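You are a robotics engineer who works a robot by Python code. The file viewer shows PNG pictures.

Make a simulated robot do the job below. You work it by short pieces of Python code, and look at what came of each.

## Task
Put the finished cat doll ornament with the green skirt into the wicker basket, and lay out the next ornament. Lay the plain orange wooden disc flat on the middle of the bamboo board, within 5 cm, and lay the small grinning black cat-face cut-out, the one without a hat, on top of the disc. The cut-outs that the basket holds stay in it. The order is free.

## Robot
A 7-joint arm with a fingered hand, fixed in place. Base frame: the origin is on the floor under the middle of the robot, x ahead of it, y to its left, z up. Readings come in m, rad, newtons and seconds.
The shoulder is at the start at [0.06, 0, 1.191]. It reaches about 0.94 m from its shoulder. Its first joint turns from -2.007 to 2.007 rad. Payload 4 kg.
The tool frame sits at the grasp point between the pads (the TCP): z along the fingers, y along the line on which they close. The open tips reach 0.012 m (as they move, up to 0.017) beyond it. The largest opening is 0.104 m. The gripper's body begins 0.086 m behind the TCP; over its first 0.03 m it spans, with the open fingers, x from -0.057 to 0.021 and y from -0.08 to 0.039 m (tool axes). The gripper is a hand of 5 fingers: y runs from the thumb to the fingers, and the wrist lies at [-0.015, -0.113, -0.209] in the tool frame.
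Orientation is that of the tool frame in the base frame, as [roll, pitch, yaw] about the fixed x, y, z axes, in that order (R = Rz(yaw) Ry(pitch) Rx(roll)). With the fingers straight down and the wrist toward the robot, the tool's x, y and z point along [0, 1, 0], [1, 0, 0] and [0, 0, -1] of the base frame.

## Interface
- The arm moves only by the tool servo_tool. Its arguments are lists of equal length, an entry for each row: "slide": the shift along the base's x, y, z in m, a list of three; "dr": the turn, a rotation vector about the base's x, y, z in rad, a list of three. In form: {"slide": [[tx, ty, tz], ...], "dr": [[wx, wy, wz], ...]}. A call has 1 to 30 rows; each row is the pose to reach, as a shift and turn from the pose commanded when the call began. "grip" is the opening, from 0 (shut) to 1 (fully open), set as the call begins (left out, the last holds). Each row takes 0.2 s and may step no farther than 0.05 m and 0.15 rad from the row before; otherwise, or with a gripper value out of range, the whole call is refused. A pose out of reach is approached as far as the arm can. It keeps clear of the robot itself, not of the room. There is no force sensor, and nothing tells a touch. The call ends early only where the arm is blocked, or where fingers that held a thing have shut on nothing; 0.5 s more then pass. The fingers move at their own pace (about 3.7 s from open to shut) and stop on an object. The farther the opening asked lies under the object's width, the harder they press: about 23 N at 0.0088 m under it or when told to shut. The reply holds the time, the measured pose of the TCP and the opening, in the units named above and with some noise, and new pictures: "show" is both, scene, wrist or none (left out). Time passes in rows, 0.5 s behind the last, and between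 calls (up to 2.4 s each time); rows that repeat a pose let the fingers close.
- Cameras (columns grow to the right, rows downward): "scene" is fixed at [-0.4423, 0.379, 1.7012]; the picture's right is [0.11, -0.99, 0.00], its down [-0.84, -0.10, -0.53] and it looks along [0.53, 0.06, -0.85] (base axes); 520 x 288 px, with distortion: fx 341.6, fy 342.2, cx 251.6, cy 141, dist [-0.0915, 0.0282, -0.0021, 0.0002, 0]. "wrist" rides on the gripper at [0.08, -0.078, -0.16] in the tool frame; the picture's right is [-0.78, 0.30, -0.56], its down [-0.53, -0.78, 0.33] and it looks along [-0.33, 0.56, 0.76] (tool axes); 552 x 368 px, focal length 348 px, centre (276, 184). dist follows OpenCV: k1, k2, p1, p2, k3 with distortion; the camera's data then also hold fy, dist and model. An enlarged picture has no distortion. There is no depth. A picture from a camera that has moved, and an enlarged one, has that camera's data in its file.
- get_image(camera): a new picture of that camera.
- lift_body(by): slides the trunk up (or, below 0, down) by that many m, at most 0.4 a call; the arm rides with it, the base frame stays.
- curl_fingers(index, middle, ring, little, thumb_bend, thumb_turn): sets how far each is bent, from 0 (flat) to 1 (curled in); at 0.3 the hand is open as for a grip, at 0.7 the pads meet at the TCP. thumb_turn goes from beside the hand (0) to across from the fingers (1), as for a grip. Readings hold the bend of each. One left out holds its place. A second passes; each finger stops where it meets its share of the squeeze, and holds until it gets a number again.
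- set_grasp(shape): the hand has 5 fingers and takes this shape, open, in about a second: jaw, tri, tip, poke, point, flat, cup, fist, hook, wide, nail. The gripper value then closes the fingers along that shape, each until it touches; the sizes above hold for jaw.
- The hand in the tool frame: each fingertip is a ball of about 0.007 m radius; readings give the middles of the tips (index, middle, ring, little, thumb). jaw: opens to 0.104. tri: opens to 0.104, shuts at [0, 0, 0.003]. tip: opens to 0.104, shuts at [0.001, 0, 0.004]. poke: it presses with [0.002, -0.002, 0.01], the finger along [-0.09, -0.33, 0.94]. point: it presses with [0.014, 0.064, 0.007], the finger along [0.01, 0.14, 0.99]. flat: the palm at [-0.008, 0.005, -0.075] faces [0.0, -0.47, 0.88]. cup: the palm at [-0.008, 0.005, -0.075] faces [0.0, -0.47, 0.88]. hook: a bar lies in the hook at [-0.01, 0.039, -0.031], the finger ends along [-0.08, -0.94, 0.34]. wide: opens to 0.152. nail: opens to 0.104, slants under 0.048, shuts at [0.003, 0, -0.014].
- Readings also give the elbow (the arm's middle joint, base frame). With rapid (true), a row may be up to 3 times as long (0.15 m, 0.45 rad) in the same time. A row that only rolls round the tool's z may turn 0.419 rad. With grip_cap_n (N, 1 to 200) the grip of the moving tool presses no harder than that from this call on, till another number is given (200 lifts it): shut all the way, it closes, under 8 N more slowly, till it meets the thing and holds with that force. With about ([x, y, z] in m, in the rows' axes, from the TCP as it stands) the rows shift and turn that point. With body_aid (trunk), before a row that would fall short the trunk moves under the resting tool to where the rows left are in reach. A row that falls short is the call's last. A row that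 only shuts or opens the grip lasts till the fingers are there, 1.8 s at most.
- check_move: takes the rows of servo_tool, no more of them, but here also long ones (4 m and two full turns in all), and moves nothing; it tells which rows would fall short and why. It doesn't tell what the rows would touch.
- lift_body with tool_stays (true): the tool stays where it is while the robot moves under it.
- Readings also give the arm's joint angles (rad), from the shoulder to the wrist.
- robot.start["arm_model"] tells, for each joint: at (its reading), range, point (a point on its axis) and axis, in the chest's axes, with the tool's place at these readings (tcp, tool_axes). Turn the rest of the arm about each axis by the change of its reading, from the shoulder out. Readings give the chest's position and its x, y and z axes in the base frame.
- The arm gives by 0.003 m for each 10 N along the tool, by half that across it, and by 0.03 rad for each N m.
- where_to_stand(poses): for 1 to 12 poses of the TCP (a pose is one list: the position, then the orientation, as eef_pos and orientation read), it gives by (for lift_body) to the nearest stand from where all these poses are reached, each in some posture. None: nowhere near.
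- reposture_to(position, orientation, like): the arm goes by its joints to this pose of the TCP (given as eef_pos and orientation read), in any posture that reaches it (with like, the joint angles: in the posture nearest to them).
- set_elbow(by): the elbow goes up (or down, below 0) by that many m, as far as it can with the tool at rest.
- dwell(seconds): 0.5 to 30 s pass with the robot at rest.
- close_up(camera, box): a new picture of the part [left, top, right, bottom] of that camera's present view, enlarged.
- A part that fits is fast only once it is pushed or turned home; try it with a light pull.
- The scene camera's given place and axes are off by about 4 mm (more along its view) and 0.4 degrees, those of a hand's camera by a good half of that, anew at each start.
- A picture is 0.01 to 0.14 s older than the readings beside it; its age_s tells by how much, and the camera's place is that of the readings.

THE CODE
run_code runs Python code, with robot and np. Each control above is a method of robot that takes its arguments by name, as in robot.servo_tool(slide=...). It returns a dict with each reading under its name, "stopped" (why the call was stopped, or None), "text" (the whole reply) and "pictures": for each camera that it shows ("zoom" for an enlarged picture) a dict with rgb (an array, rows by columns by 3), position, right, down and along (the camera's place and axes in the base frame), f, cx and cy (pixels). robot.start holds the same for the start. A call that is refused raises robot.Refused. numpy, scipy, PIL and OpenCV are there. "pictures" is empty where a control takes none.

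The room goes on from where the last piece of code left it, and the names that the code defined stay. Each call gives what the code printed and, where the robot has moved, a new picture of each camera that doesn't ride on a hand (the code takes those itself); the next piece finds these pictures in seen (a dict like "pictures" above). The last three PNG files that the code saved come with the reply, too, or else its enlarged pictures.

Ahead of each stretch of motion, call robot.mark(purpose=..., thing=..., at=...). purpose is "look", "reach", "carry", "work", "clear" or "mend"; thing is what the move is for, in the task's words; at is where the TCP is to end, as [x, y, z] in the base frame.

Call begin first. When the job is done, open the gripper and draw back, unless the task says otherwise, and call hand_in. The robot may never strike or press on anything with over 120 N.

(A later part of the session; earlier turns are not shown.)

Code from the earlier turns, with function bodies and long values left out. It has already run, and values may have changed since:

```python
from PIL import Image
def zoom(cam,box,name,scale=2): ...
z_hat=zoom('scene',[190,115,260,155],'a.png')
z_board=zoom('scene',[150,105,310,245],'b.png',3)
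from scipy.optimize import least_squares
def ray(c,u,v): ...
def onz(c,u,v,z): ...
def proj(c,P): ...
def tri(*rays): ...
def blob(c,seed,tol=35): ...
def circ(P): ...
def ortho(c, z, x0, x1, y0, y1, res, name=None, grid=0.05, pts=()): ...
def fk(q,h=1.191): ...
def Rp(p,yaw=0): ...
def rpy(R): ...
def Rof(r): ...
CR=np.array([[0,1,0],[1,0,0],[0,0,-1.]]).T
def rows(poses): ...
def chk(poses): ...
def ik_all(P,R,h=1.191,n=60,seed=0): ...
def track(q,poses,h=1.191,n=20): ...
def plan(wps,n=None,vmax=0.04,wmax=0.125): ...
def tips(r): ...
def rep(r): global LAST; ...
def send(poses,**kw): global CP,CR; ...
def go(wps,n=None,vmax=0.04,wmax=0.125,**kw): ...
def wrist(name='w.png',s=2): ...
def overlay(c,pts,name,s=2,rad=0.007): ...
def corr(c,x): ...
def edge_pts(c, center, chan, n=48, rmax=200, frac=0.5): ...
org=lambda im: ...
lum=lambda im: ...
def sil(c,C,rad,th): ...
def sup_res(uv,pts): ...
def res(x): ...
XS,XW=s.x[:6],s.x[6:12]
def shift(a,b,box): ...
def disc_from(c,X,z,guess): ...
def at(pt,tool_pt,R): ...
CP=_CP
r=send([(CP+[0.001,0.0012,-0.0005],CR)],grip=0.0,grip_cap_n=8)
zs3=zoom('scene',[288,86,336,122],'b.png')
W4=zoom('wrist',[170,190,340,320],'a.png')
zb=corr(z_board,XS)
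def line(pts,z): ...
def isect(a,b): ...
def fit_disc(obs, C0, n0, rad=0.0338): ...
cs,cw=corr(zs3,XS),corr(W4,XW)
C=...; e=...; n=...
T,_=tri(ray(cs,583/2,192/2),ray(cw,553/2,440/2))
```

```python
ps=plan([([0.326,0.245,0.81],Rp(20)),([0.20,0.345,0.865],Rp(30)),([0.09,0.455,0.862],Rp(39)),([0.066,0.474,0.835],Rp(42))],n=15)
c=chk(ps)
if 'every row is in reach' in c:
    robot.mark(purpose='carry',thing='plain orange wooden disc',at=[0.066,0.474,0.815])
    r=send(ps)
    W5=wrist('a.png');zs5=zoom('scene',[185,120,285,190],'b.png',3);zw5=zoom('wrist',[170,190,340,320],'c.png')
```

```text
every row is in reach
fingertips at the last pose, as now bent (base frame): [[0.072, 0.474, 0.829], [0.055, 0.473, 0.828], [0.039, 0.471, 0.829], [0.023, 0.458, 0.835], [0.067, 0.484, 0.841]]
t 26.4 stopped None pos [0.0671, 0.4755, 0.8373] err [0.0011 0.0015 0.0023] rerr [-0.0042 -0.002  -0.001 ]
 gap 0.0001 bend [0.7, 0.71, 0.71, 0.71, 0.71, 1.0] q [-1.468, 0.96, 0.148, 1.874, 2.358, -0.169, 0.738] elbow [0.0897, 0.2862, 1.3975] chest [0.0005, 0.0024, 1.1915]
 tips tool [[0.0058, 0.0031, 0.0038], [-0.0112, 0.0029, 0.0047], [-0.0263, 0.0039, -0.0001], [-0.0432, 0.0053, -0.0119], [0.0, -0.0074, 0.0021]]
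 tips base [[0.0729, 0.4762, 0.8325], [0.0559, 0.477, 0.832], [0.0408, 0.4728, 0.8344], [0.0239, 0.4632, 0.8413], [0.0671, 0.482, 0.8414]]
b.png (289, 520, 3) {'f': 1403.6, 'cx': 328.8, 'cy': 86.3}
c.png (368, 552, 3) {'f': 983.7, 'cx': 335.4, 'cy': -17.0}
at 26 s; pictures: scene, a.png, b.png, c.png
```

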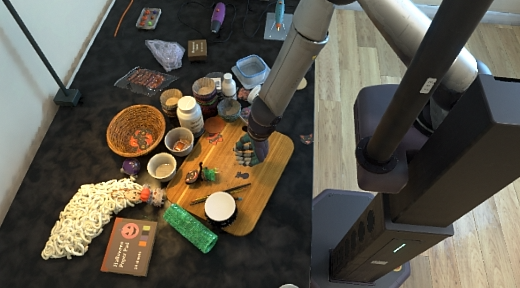

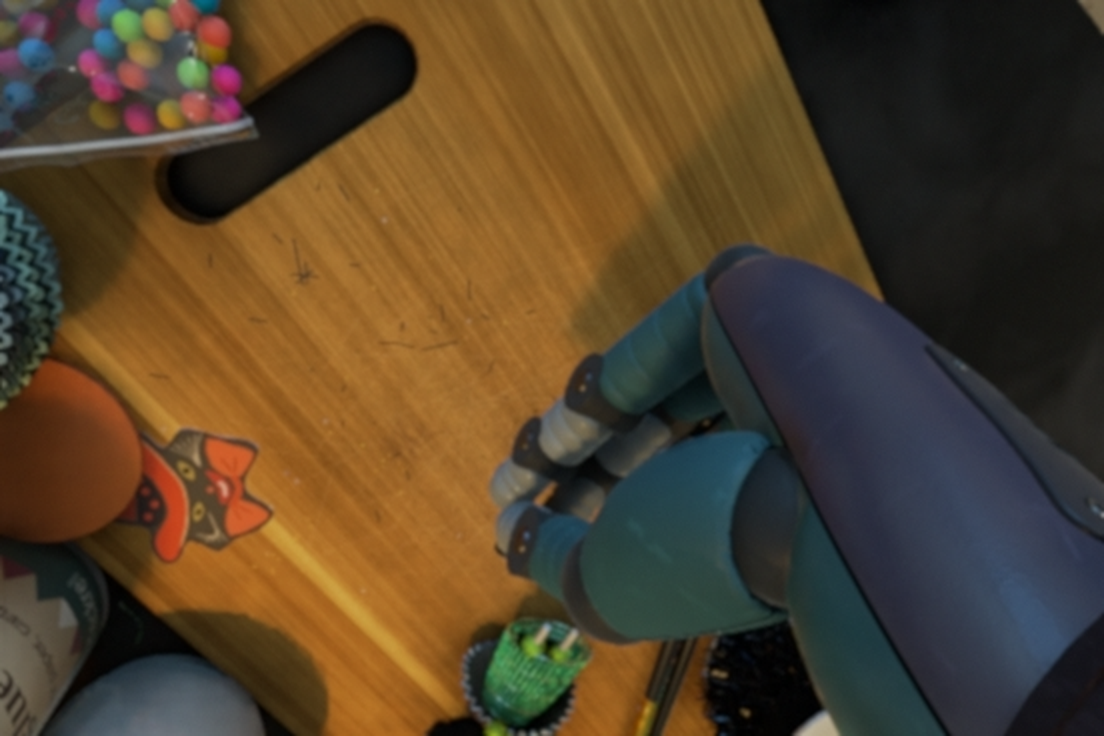

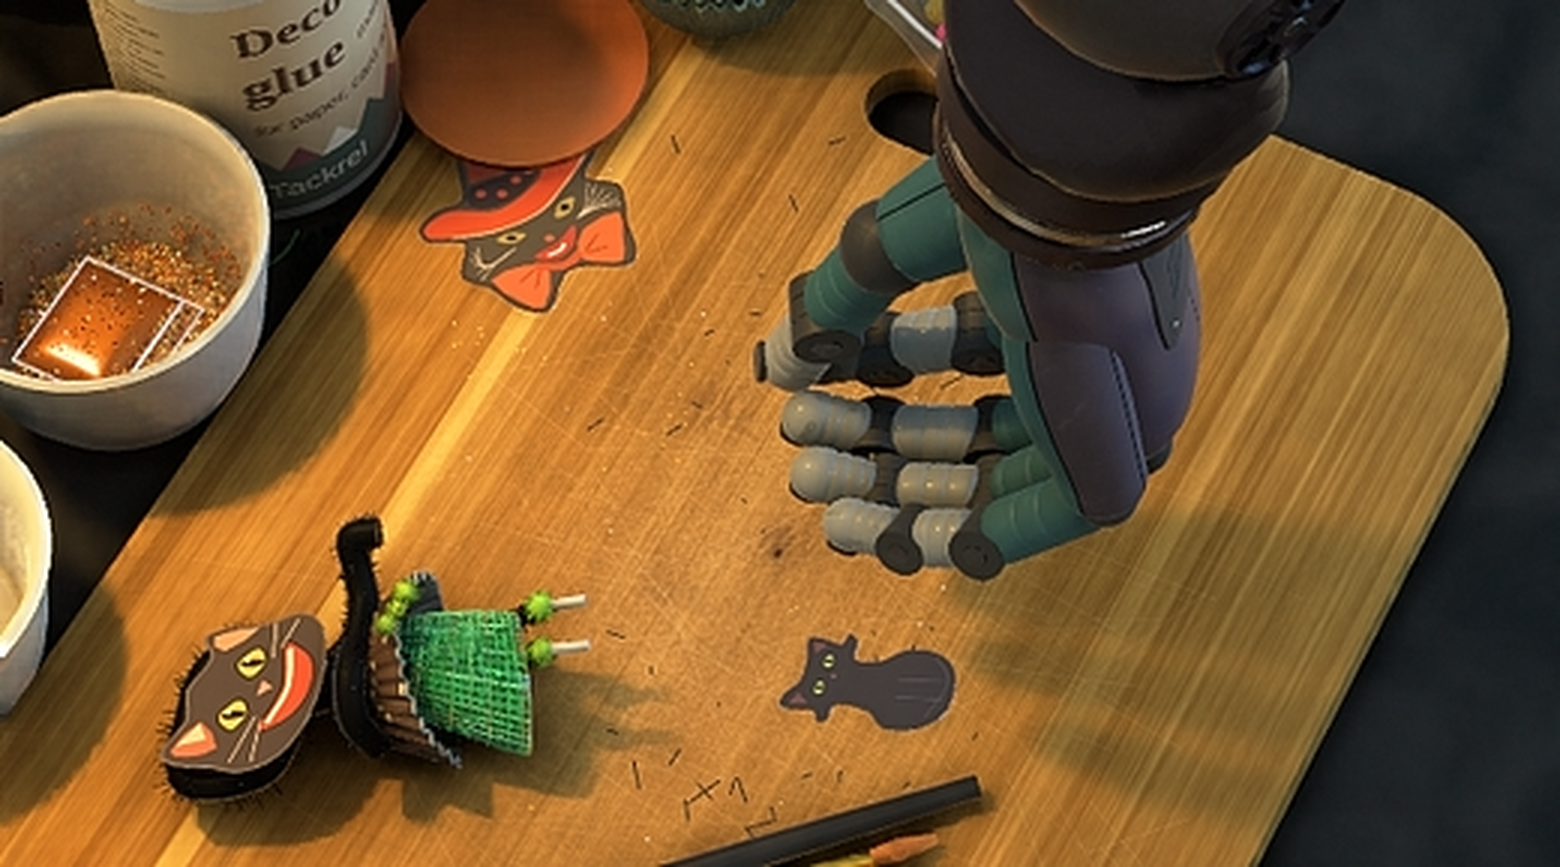

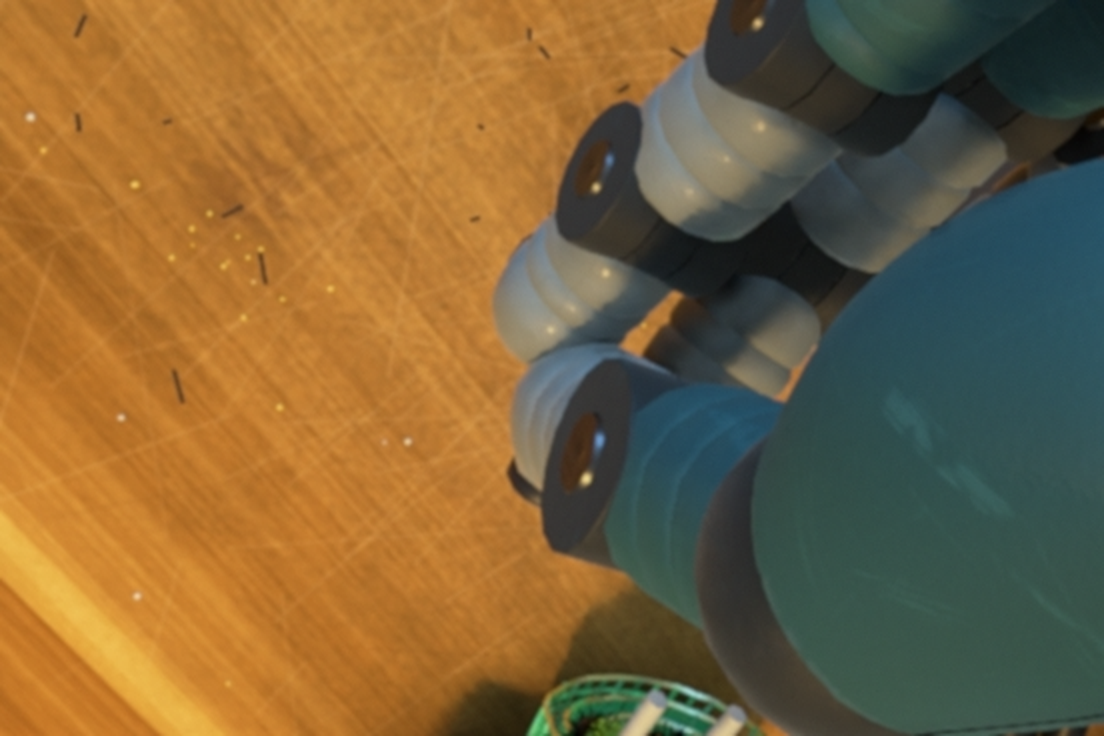

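```python
print(r['text'])
zs6=zoom('scene',[180,95,260,150],'a.png',3)
zw6=zoom('wrist',[0,120,200,330],'b.png')
zs7=zoom('scene',[150,45,320,165],'c.png',3)
```

```text
clock: 26.4
eef_pos: [0.0671, 0.4755, 0.8373]
orientation: [-2.308, -0.002, -0.001]
finger_gap: 0.0001
shape: jaw
bend: [0.7, 0.71, 0.71, 0.71, 0.71, 1.0]
fingertips: [[0.0058, 0.0031, 0.0038], [-0.0112, 0.0029, 0.0047], [-0.0263, 0.0039, -0.0001], [-0.0432, 0.0053, -0.0119], [0.0, -0.0074, 0.0021]]
joint angles: [-1.468, 0.96, 0.148, 1.874, 2.358, -0.169, 0.738]
elbow: [0.0897, 0.2862, 1.3975]
joints allow a turn about the tool's z of: [2.094, -0.349]
trunk travel left (down, up): [-0.771, 0.219]
chest position: [0.0005, 0.0024, 1.1915]
chest axes: [[1.0, 0.0, -0.0001], [0.0, 1.0, -0.0024], [0.0001, 0.0024, 1.0]]
a.png (289, 520, 3) {'f': 1790.1, 'cx': 426.4, 'cy': 241.4}
b.png (368, 552, 3) {'f': 608.9, 'cx': 483.7, 'cy': 112.2}
c.png (289, 520, 3) {'f': 813.8, 'cx': 300.4, 'cy': 231.1}
at 26 s; pictures: a.png, b.png, c.png
```

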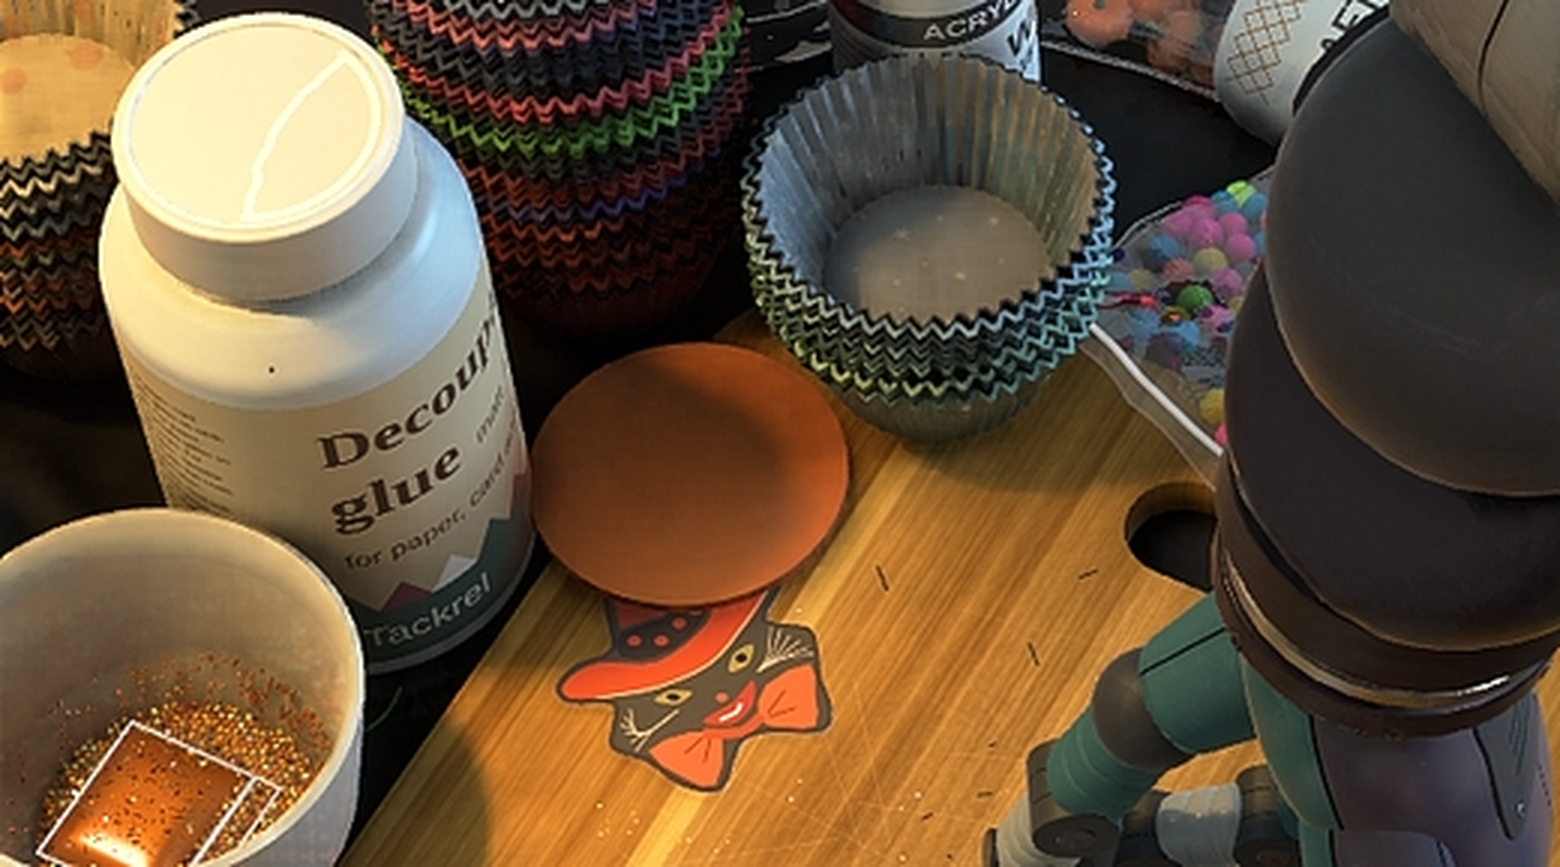

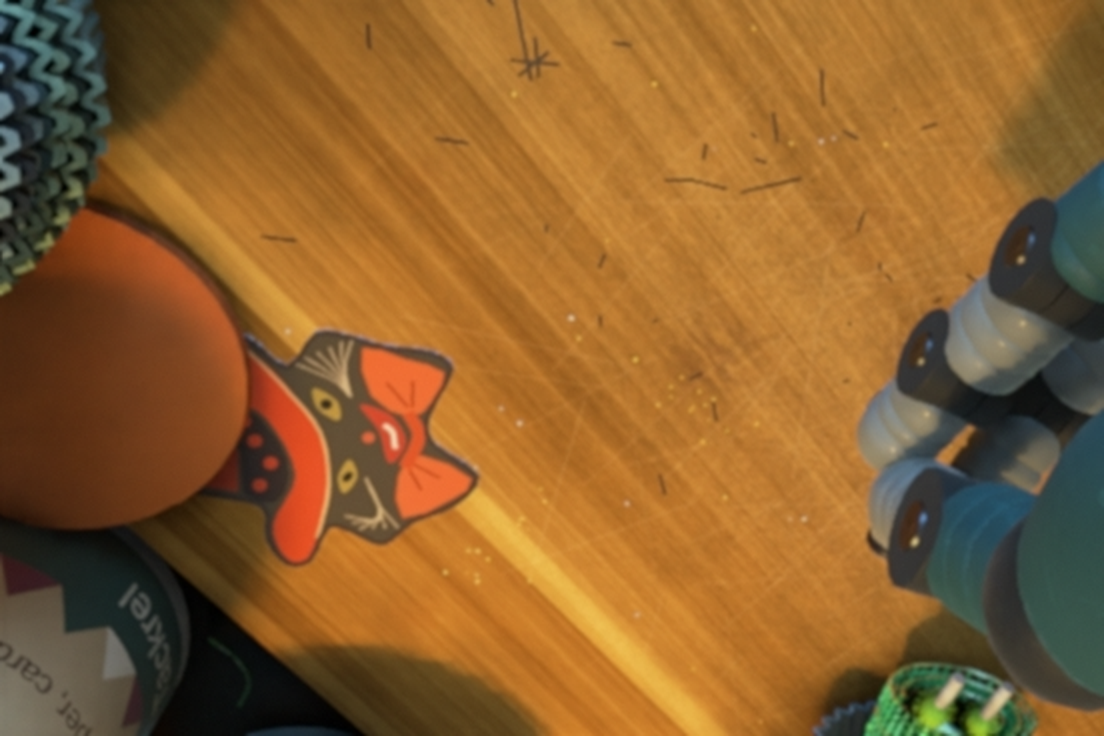

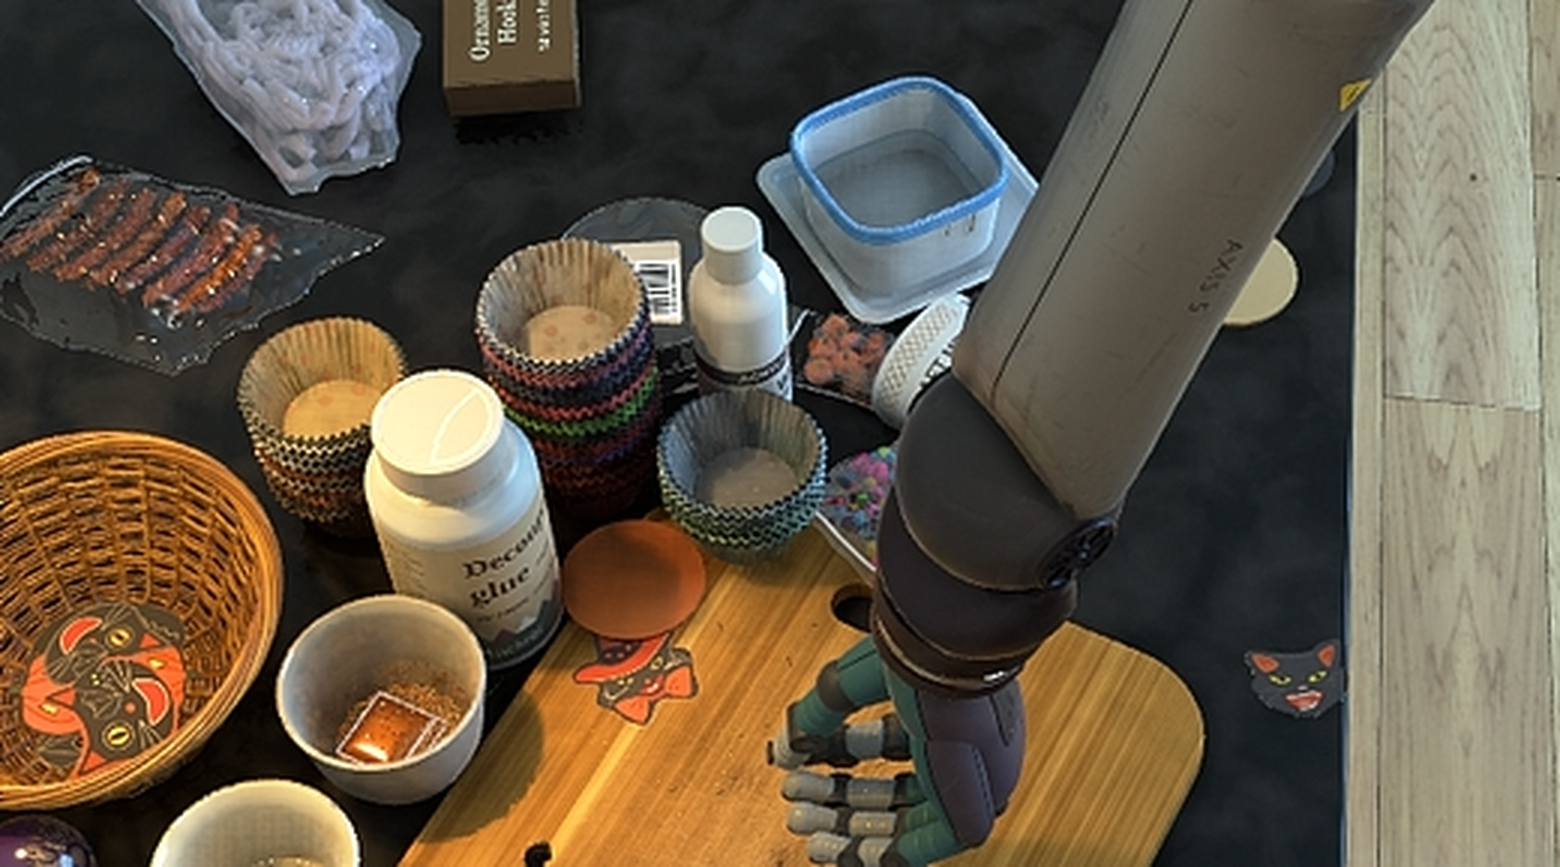

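```python
z_hat2=zoom('scene',[190,115,260,155],'a.png')
Image.fromarray(np.vstack([z_hat['rgb'],z_hat2['rgb']])).resize((1040,1156),Image.LANCZOS).save('a.png')
print('hat',shift(z_hat,z_hat2,(140,160,245,220)),'bottle',shift(z_hat,z_hat2,(10,40,90,150)),'liners',shift(z_hat,z_hat2,(250,5,340,60)))
cs,cw=corr(zs6,XS),corr(zw6,XW)
for a,b in [((742,657),(325,404)),((673,696),(347,476)),((722,790),(479,474)),((831,727),(451,360)),((881,577),(279,238)),((1034,653),(452,141)),((1088,574),(368,36))]:
    print(tri(ray(cs,a[0]/3,a[1]/3),ray(cw,b[0]/2,b[1]/2)))
ortho(cs,0.773,0.08,0.30,0.46,0.72,0.00022,'b.png',0.02)
ortho(corr(W5,XW),0.773,-0.02,0.26,0.38,0.70,0.0003,'c.png',0.02)
```

```text
a.png (289, 520, 3) {'f': 2464.9, 'cx': 452.4, 'cy': 187.6}
hat [2.7653 0.4172] bottle [ 0.0551 -0.0092] liners [ -3.9601 -19.0305]
(array([0.1469, 0.555 , 0.7714]), [0.00029380352486852953, 0.000293803524868533])
(array([0.1359, 0.5675, 0.7712]), [0.00015124527580949435, 0.00015124527580940723])
(array([0.1148, 0.5538, 0.7708]), [0.00021785168878990592, 0.00021785168878974258])
(array([0.1322, 0.5341, 0.771 ]), [0.00026504696000880776, 0.00026504696000860425])
(array([0.1701, 0.5293, 0.7707]), [1.5675176403632396e-06, 1.5675176401431755e-06])
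(array([0.1545, 0.495 , 0.7714]), [0.00010563906900542271, 0.0001056390690056926])
(array([0.1757, 0.4866, 0.7707]), [0.00010281122348809428, 0.00010281122348828393])
at 26 s; pictures: a.png, b.png, c.png
```

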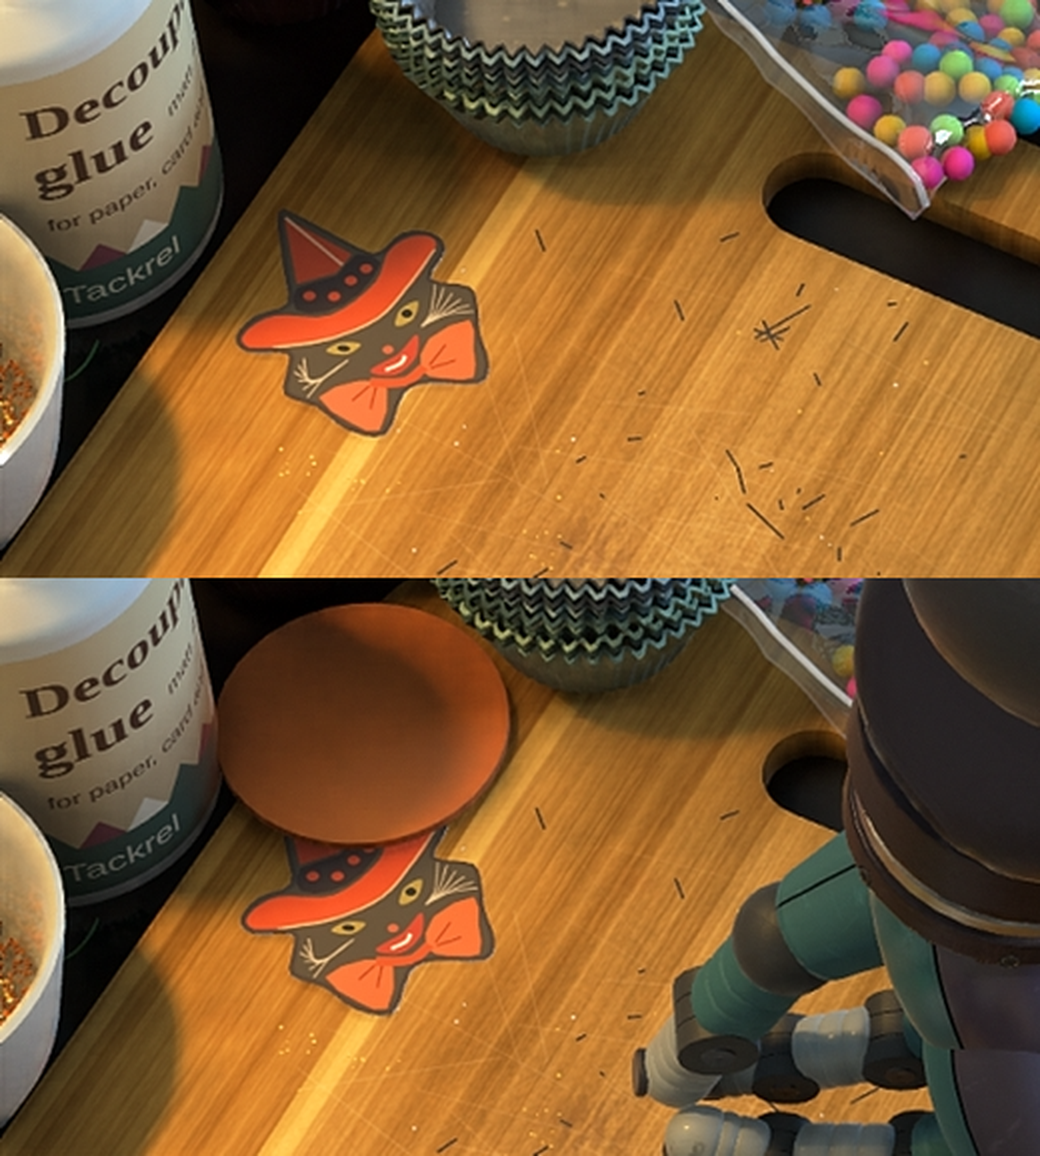

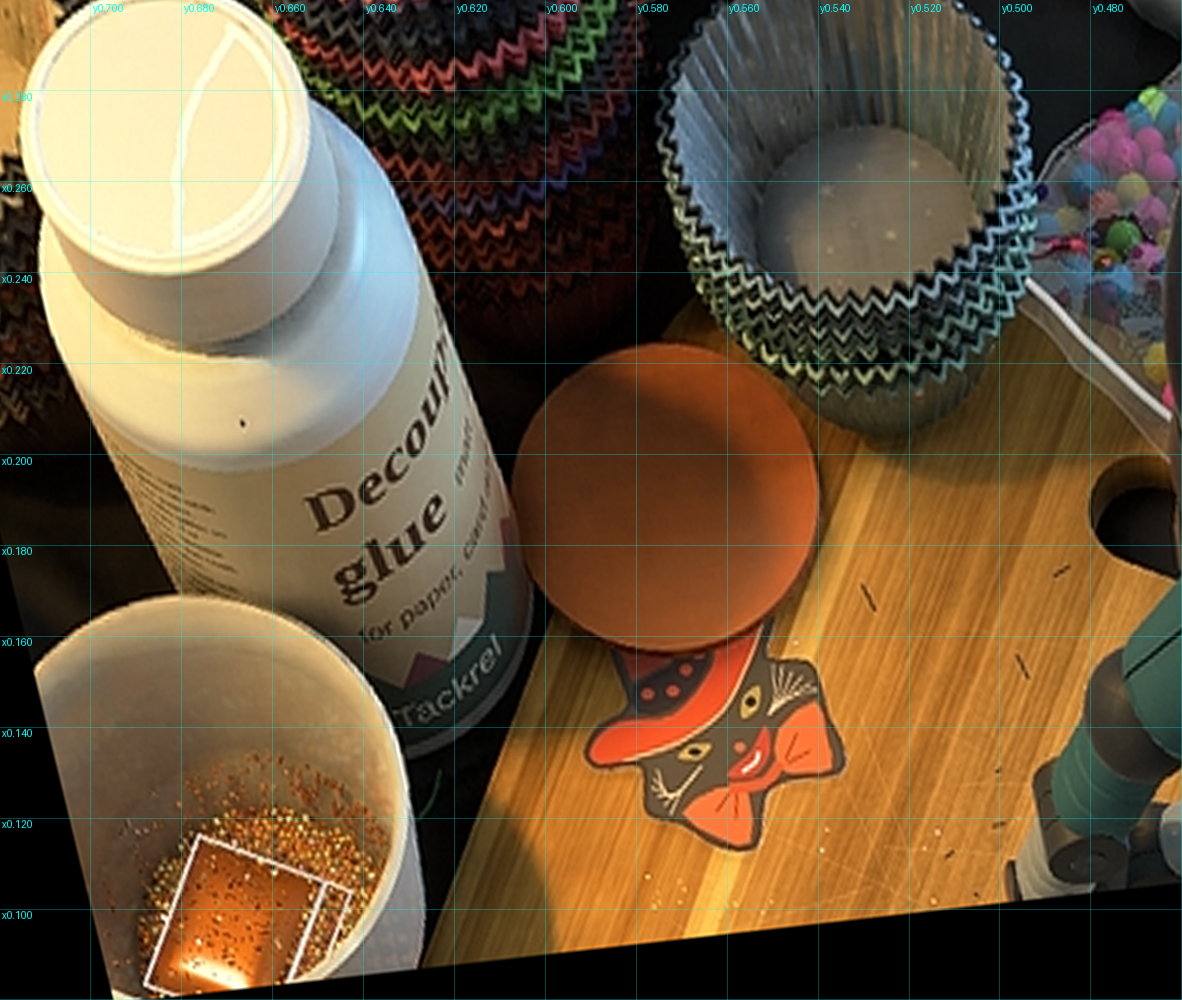

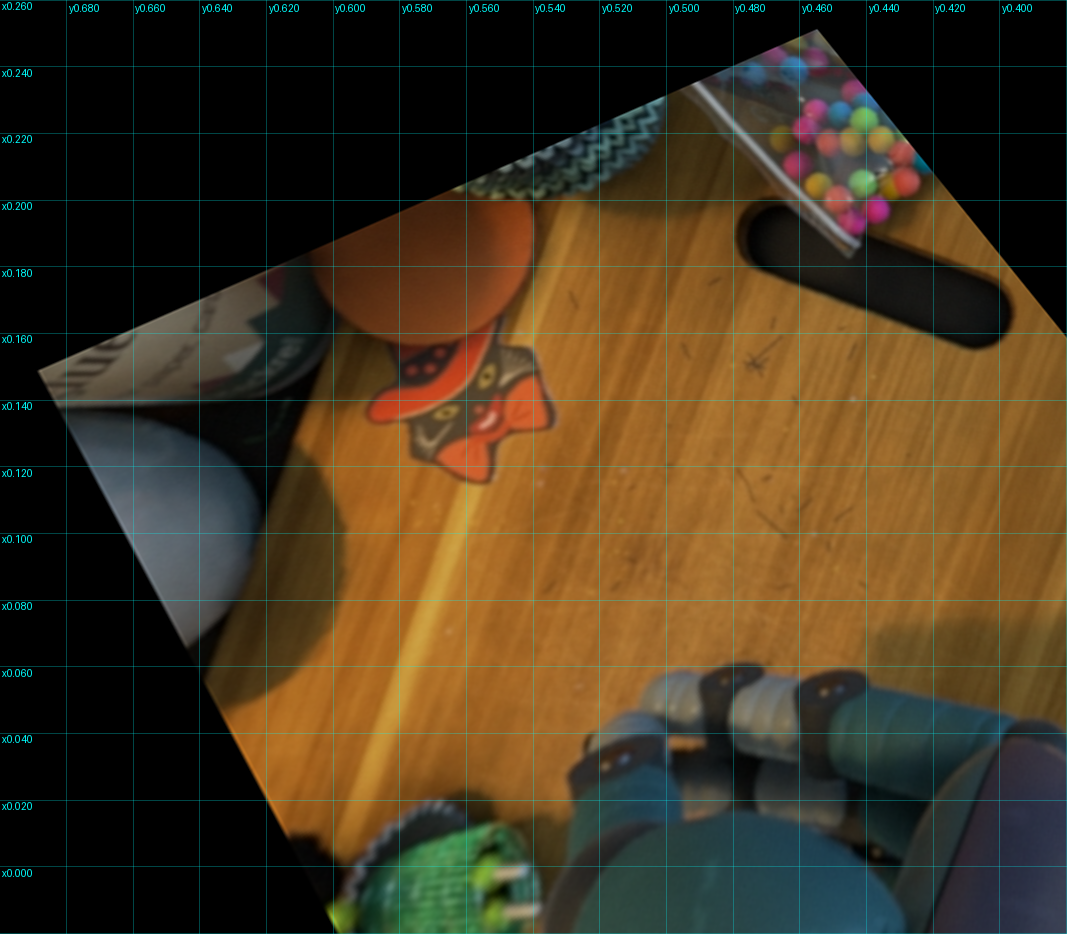

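```python
IX=np.array([0.018,0.105,-0.022])
Rh=Rp(63,100)
hover=at([0.17,0.565,0.825],IX,Rh);print(hover[0])
ps=plan([hover],n=16,wmax=0.14)
print(len(ps))
c=chk(ps+[at([0.205,0.576,0.78],IX,Rh),at([0.178,0.52,0.78],IX,Rh),at([0.09,0.49,0.78],IX,Rp(60,110))])
q=track(LAST['joint angles'],[hover,at([0.205,0.576,0.78],IX,Rh),at([0.09,0.49,0.78],IX,Rp(60,110))])
```

```text
[0.0712 0.5293 0.8531]
16
every row is in reach
fingertips at the last pose, as now bent (base frame): [[-0.001, 0.445, 0.809], [0.005, 0.429, 0.809], [0.014, 0.415, 0.811], [0.025, 0.402, 0.821], [-0.006, 0.436, 0.815]]
[0.071 0.529 0.853] q [-1.13  1.17  0.66  1.45  2.06 -0.9  -1.08] elbow [0.2  0.29 1.33] wrist [0.07 0.51 1.09] err 0.0000
[0.106 0.54  0.808] q [-1.1   1.28  0.62  1.35  2.03 -0.86 -1.15] elbow [0.21 0.3  1.29] wrist [0.1  0.52 1.05] err 0.0000
[0.    0.438 0.813] q [-1.21  1.15  0.61  1.74  1.9  -0.7  -0.89] elbow [0.17 0.3  1.33] wrist [0.01 0.43 1.05] err 0.0000
at 26 s; pictures: scene
```

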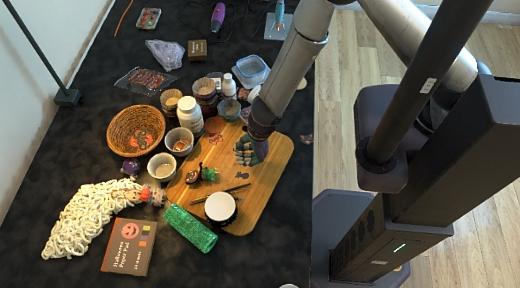

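```python
robot.mark(purpose='mend',thing='plain orange wooden disc',at=[0.106,0.540,0.808])
r=send(ps,grip=0.15)
r=robot.curl_fingers(index=0.0,middle=1.0,ring=1.0,little=1.0,thumb_bend=0.6);rep(r)
W6=wrist('a.png');zs8=zoom('scene',[180,100,270,180],'b.png',3);overlay(corr(zs8,XS),tips(r),'b.png',3)
```

```text
t 30.3 stopped None pos [0.0723, 0.5307, 0.8539] err [0.0011 0.0014 0.0008] rerr [-0.0019 -0.001  -0.0013]
 gap 0.0144 bend [0.64, 0.64, 0.64, 0.63, 0.65, 1.0] q [-1.127, 1.162, 0.658, 1.461, 2.063, -0.897, -1.077] elbow [0.1966, 0.2897, 1.3315] chest [0.0009, 0.0027, 1.1915]
 tips tool [[0.0058, 0.0155, 0.0036], [-0.0114, 0.0136, 0.0044], [-0.0282, 0.0158, 0.0008], [-0.0429, 0.0175, -0.0118], [-0.0001, -0.0165, 0.0036]]
 tips base [[0.0833, 0.5385, 0.8437], [0.0842, 0.5212, 0.8438], [0.0907, 0.5053, 0.8461], [0.1003, 0.4921, 0.8566], [0.0562, 0.5278, 0.8582]]
t 31.7 stopped None pos [0.0724, 0.5308, 0.8541] err [0.0012 0.0015 0.001 ] rerr [ 0.0001 -0.0006 -0.0023]
 gap 0.0414 bend [0.46, 0.75, 0.75, 0.74, 0.62, 1.0] q [-1.126, 1.162, 0.658, 1.461, 2.061, -0.895, -1.075] elbow [0.1966, 0.2897, 1.3315] chest [0.0009, 0.0027, 1.1915]
 tips tool [[0.0069, 0.0348, 0.0067], [-0.0103, -0.0039, -0.0058], [-0.0265, -0.002, -0.0097], [-0.0385, 0.0024, -0.0174], [-0.0008, -0.0209, 0.003]]
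 tips base [[0.0988, 0.5424, 0.8323], [0.0733, 0.5205, 0.861], [0.0795, 0.5051, 0.8637], [0.0889, 0.4946, 0.8685], [0.0528, 0.5266, 0.8609]]
b.png (289, 520, 3) {'f': 1228.3, 'cx': 356.1, 'cy': 147.7}
at 32 s; pictures: scene, a.png, b.png
```

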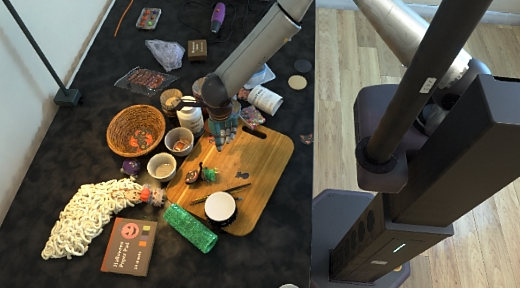

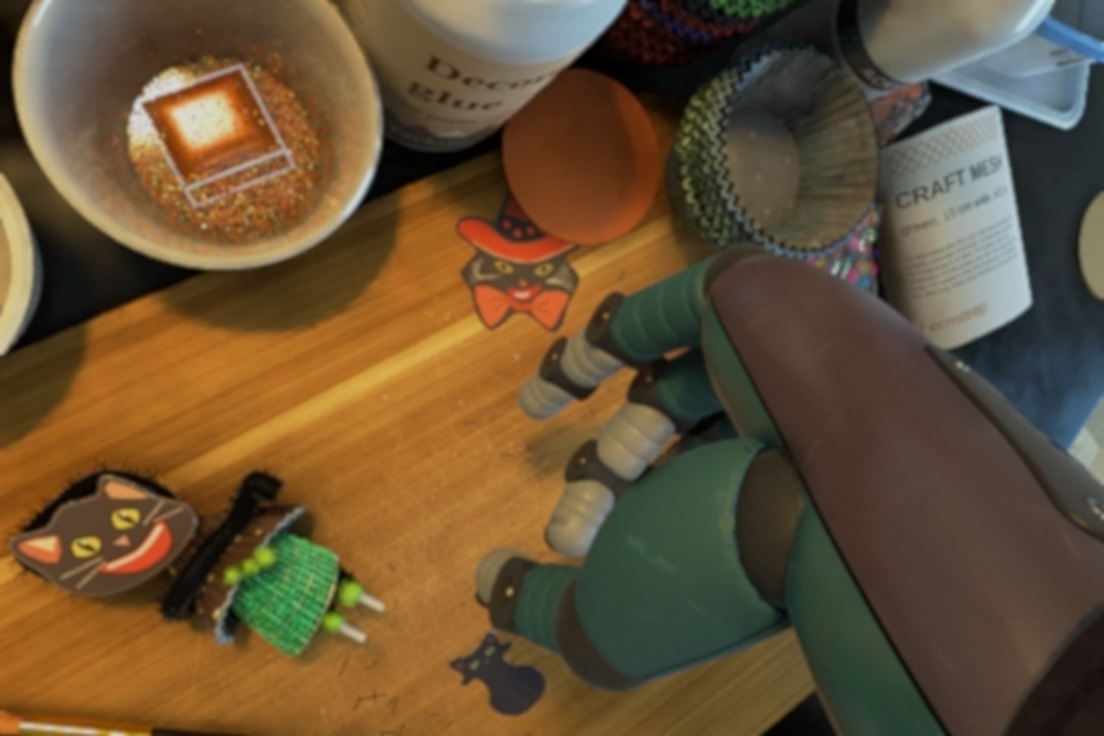

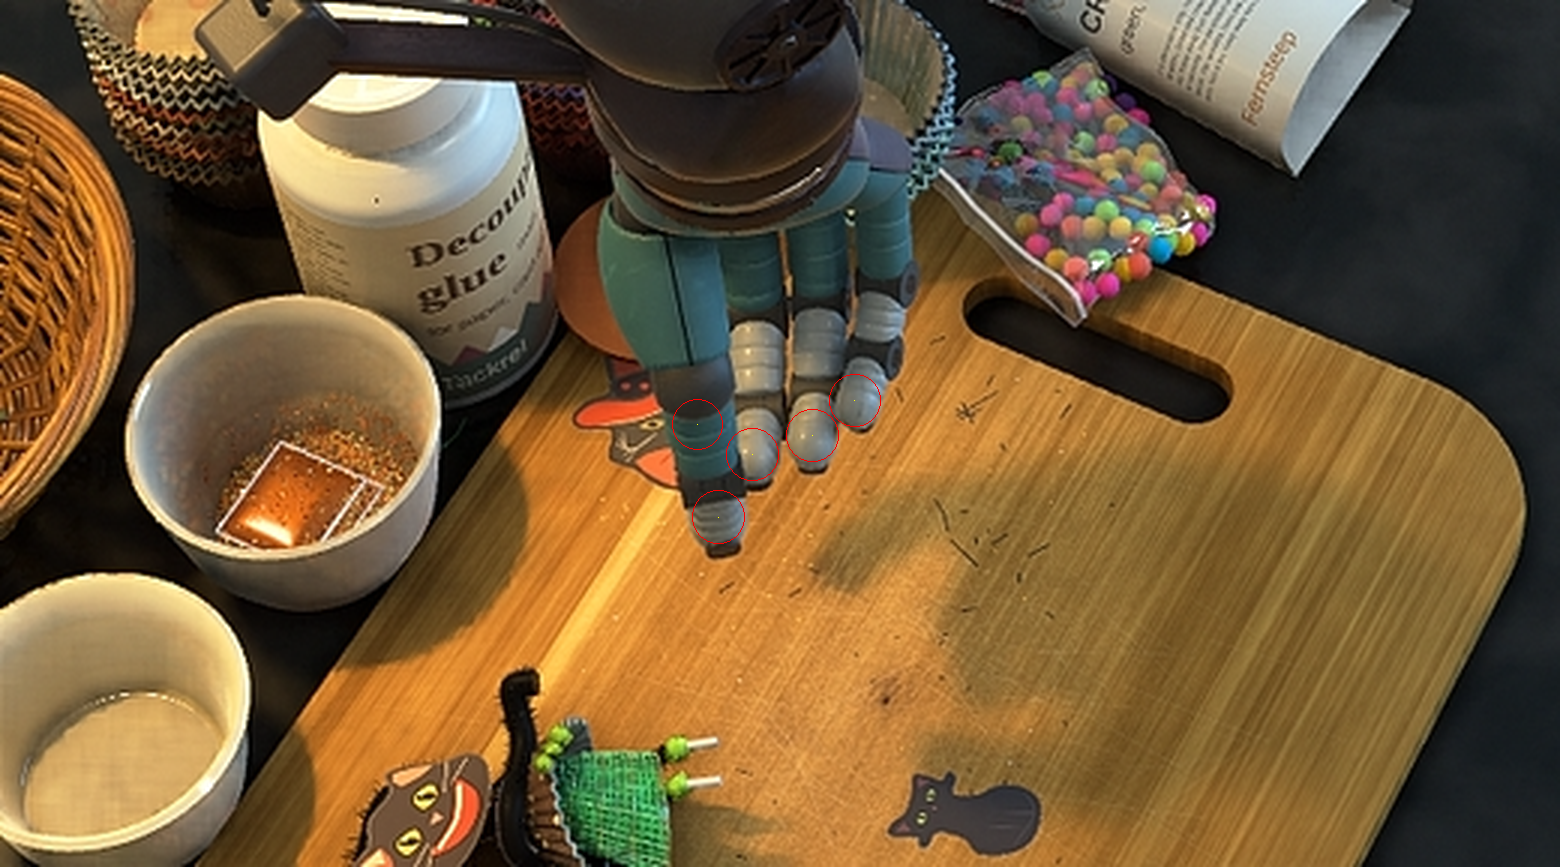

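```python
zw_doll=zoom('wrist',[0,215,210,350],'a.png')
zw_d2=zoom('wrist',[200,0,450,175],'b.png')
W7=wrist('c.png')
```

```text
a.png (368, 552, 3) {'f': 913.4, 'cx': 725.5, 'cy': -74.9}
b.png (368, 552, 3) {'f': 730.7, 'cx': 173.0, 'cy': 386.9}
at 32 s; pictures: a.png, b.png, c.png
```

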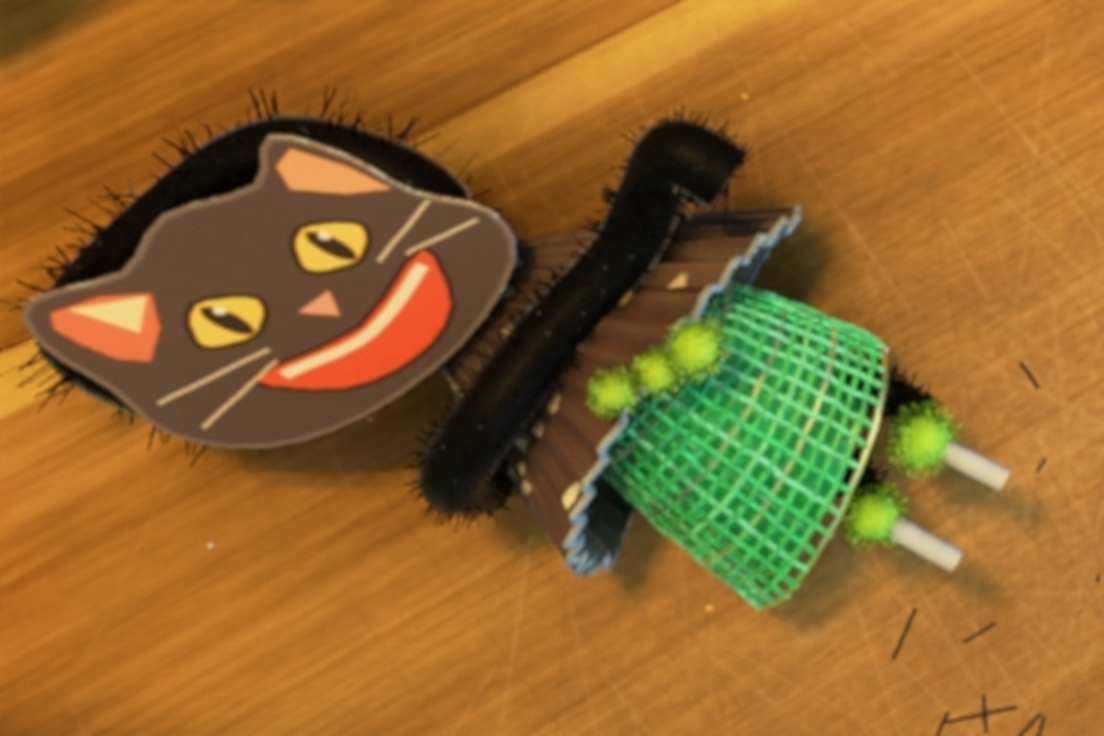

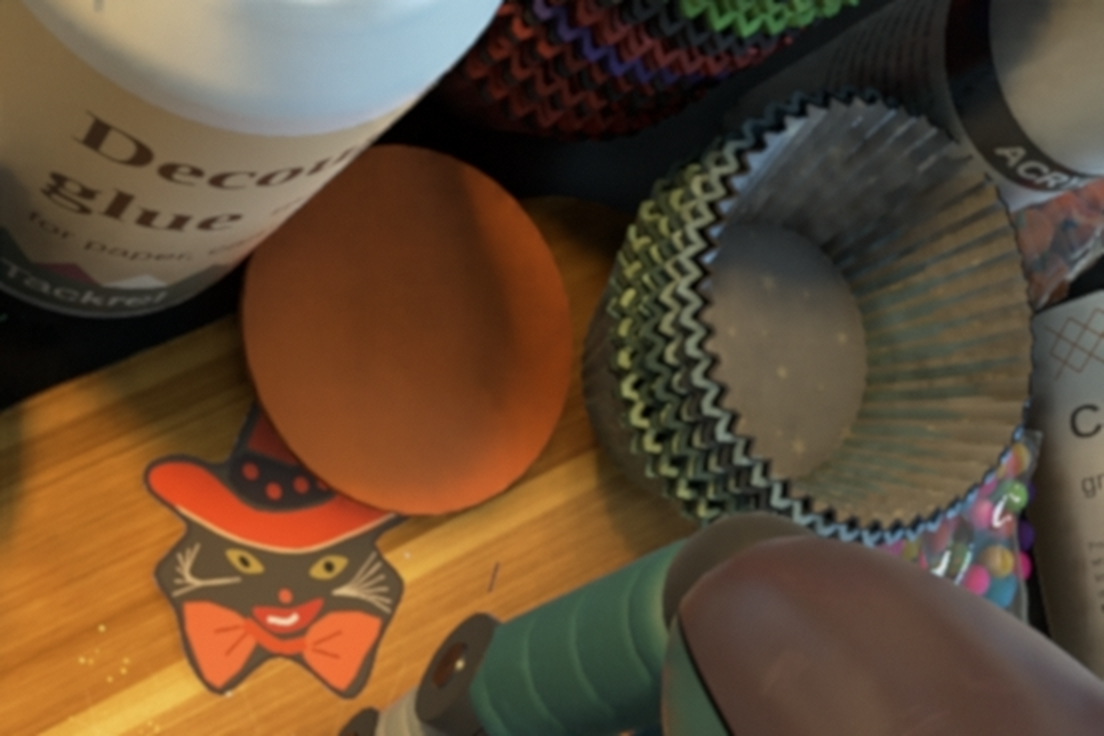

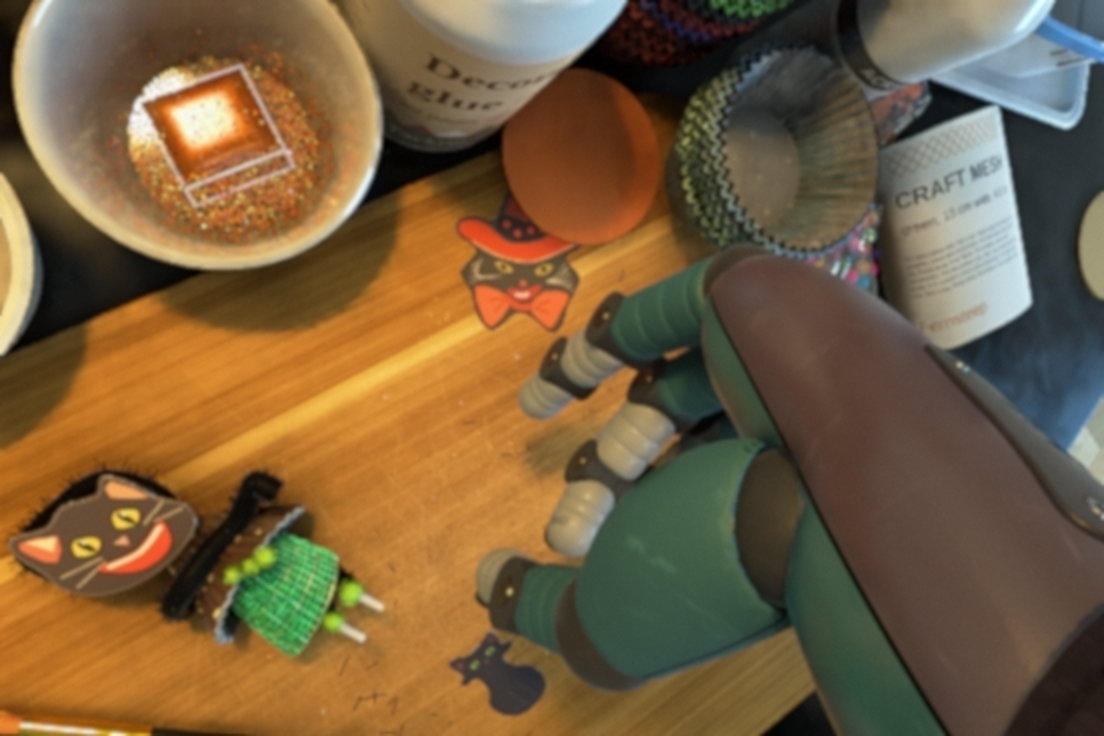

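```python
r=robot.dwell(seconds=0.5);rep(r)
W7=wrist('a.png');overlay(corr(W7,XW),tips(r),'a.png',2)
cs,cw=corr(zs6,XS),corr(zw_d2,XW)
for a,b in [((742,657),(329,567)),((673,696),(244,560)),((722,790),(222,695)),((831,727),(349,698)),((881,577),(494,577)),((903,237),(732,331))]:
    print(tri(ray(cs,a[0]/3,a[1]/3),ray(cw,b[0]/2,b[1]/2)))
for z in (0.81,0.815,0.82,0.825):
    print(z,circ(np.array([onz(cs,u/3,v/3,z) for u,v in [(745,185),(800,85),(930,52),(1060,95),(1112,190),(1050,290),(930,325),(800,280)]])),circ(np.array([onz(cw,u/2,v/2,z) for u,v in [(700,290),(735,160),(850,92),(980,170),(1033,340),(990,490),(880,540),(760,470)]])))
```

```text
t 32.2 stopped None pos [0.0724, 0.5308, 0.8541] err [0.0012 0.0015 0.001 ] rerr [ 0.0001 -0.0006 -0.0023]
 gap 0.051 bend [0.4, 0.78, 0.77, 0.77, 0.62, 1.0] q [-1.126, 1.162, 0.658, 1.461, 2.061, -0.895, -1.075] elbow [0.1966, 0.2897, 1.3315] chest [0.0009, 0.0027, 1.1915]
 tips tool [[0.0073, 0.045, 0.0058], [-0.0092, -0.0103, -0.011], [-0.0243, -0.0087, -0.0129], [-0.0372, -0.0051, -0.0202], [-0.0008, -0.0209, 0.003]]
 tips base [[0.1081, 0.5444, 0.8285], [0.0698, 0.521, 0.8686], [0.0747, 0.5065, 0.8695], [0.0833, 0.4949, 0.8744], [0.0528, 0.5266, 0.8609]]
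(array([0.1464, 0.555 , 0.7712]), [0.00041076299611015086, 0.0004107629961101729])
(array([0.1355, 0.5676, 0.771 ]), [0.00041700227476669993, 0.0004170022747665783])
(array([0.1144, 0.5538, 0.7709]), [0.00029005554015588037, 0.00029005554015565436])
(array([0.1319, 0.5345, 0.7699]), [0.0008219680260827214, 0.0008219680260826857])
(array([0.1694, 0.5293, 0.7712]), [0.00023476420087034075, 0.00023476420087045088])
(array([0.2318, 0.5331, 0.7986]), [0.004798554029942041, 0.004798554029942024])
0.81 (array([0.2435, 0.5281]), np.float64(0.037340572589035295)) (array([0.2432, 0.5183]), np.float64(0.03953272661943365))
0.815 (array([0.2396, 0.5273]), np.float64(0.03713139409055892)) (array([0.239 , 0.5203]), np.float64(0.038637025427101804))
0.82 (array([0.2358, 0.5265]), np.float64(0.036922215592077874)) (array([0.2349, 0.5224]), np.float64(0.03774132423477187))
0.825 (array([0.232 , 0.5256]), np.float64(0.036713037093594345)) (array([0.2308, 0.5245]), np.float64(0.03684562304244096))
at 32 s; pictures: scene, a.png
```

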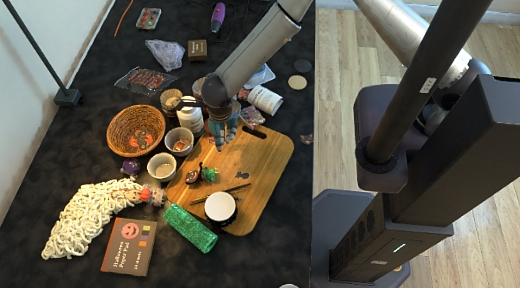

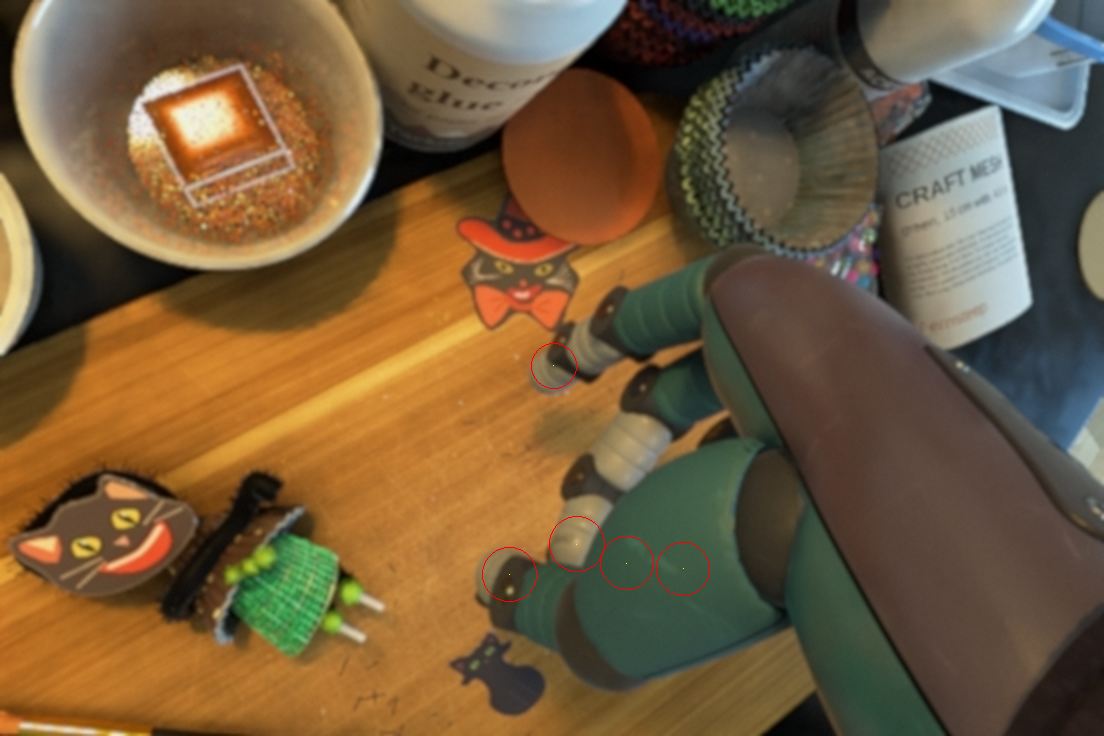

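```python
IX=np.array([0.014,0.105,-0.022])
r=go([at([0.194,0.575,0.80],IX,Rh)],n=16)
W7=wrist('a.png');overlay(corr(W7,XW),tips(r),'a.png',2)
zs8=zoom('scene',[180,90,270,170],'b.png',3);overlay(corr(zs8,XS),tips(r),'b.png',3)
```

```text
t 36.1 stopped None pos [0.0938, 0.5444, 0.8279] err [-0.0007  0.0012 -0.0002] rerr [ 0.0001 -0.0006 -0.0023]
 gap 0.0847 bend [0.19, 0.85, 0.9, 0.89, 0.44, 1.0] q [-1.11, 1.241, 0.642, 1.377, 2.04, -0.883, -1.129] elbow [0.2061, 0.2967, 1.3013] chest [0.001, 0.0027, 1.1915]
 tips tool [[0.0088, 0.0744, -0.0036], [-0.0107, -0.0208, -0.0254], [-0.0222, -0.0239, -0.0418], [-0.0325, -0.0206, -0.0445], [-0.0008, -0.0253, 0.0038]]
 tips base [[0.1592, 0.5647, 0.7974], [0.0887, 0.5327, 0.86], [0.0953, 0.5221, 0.876], [0.1012, 0.5127, 0.8769], [0.07, 0.5395, 0.836]]
b.png (289, 520, 3) {'f': 1229.7, 'cx': 356.3, 'cy': 184.0}
at 36 s; pictures: scene, a.png, b.png
```

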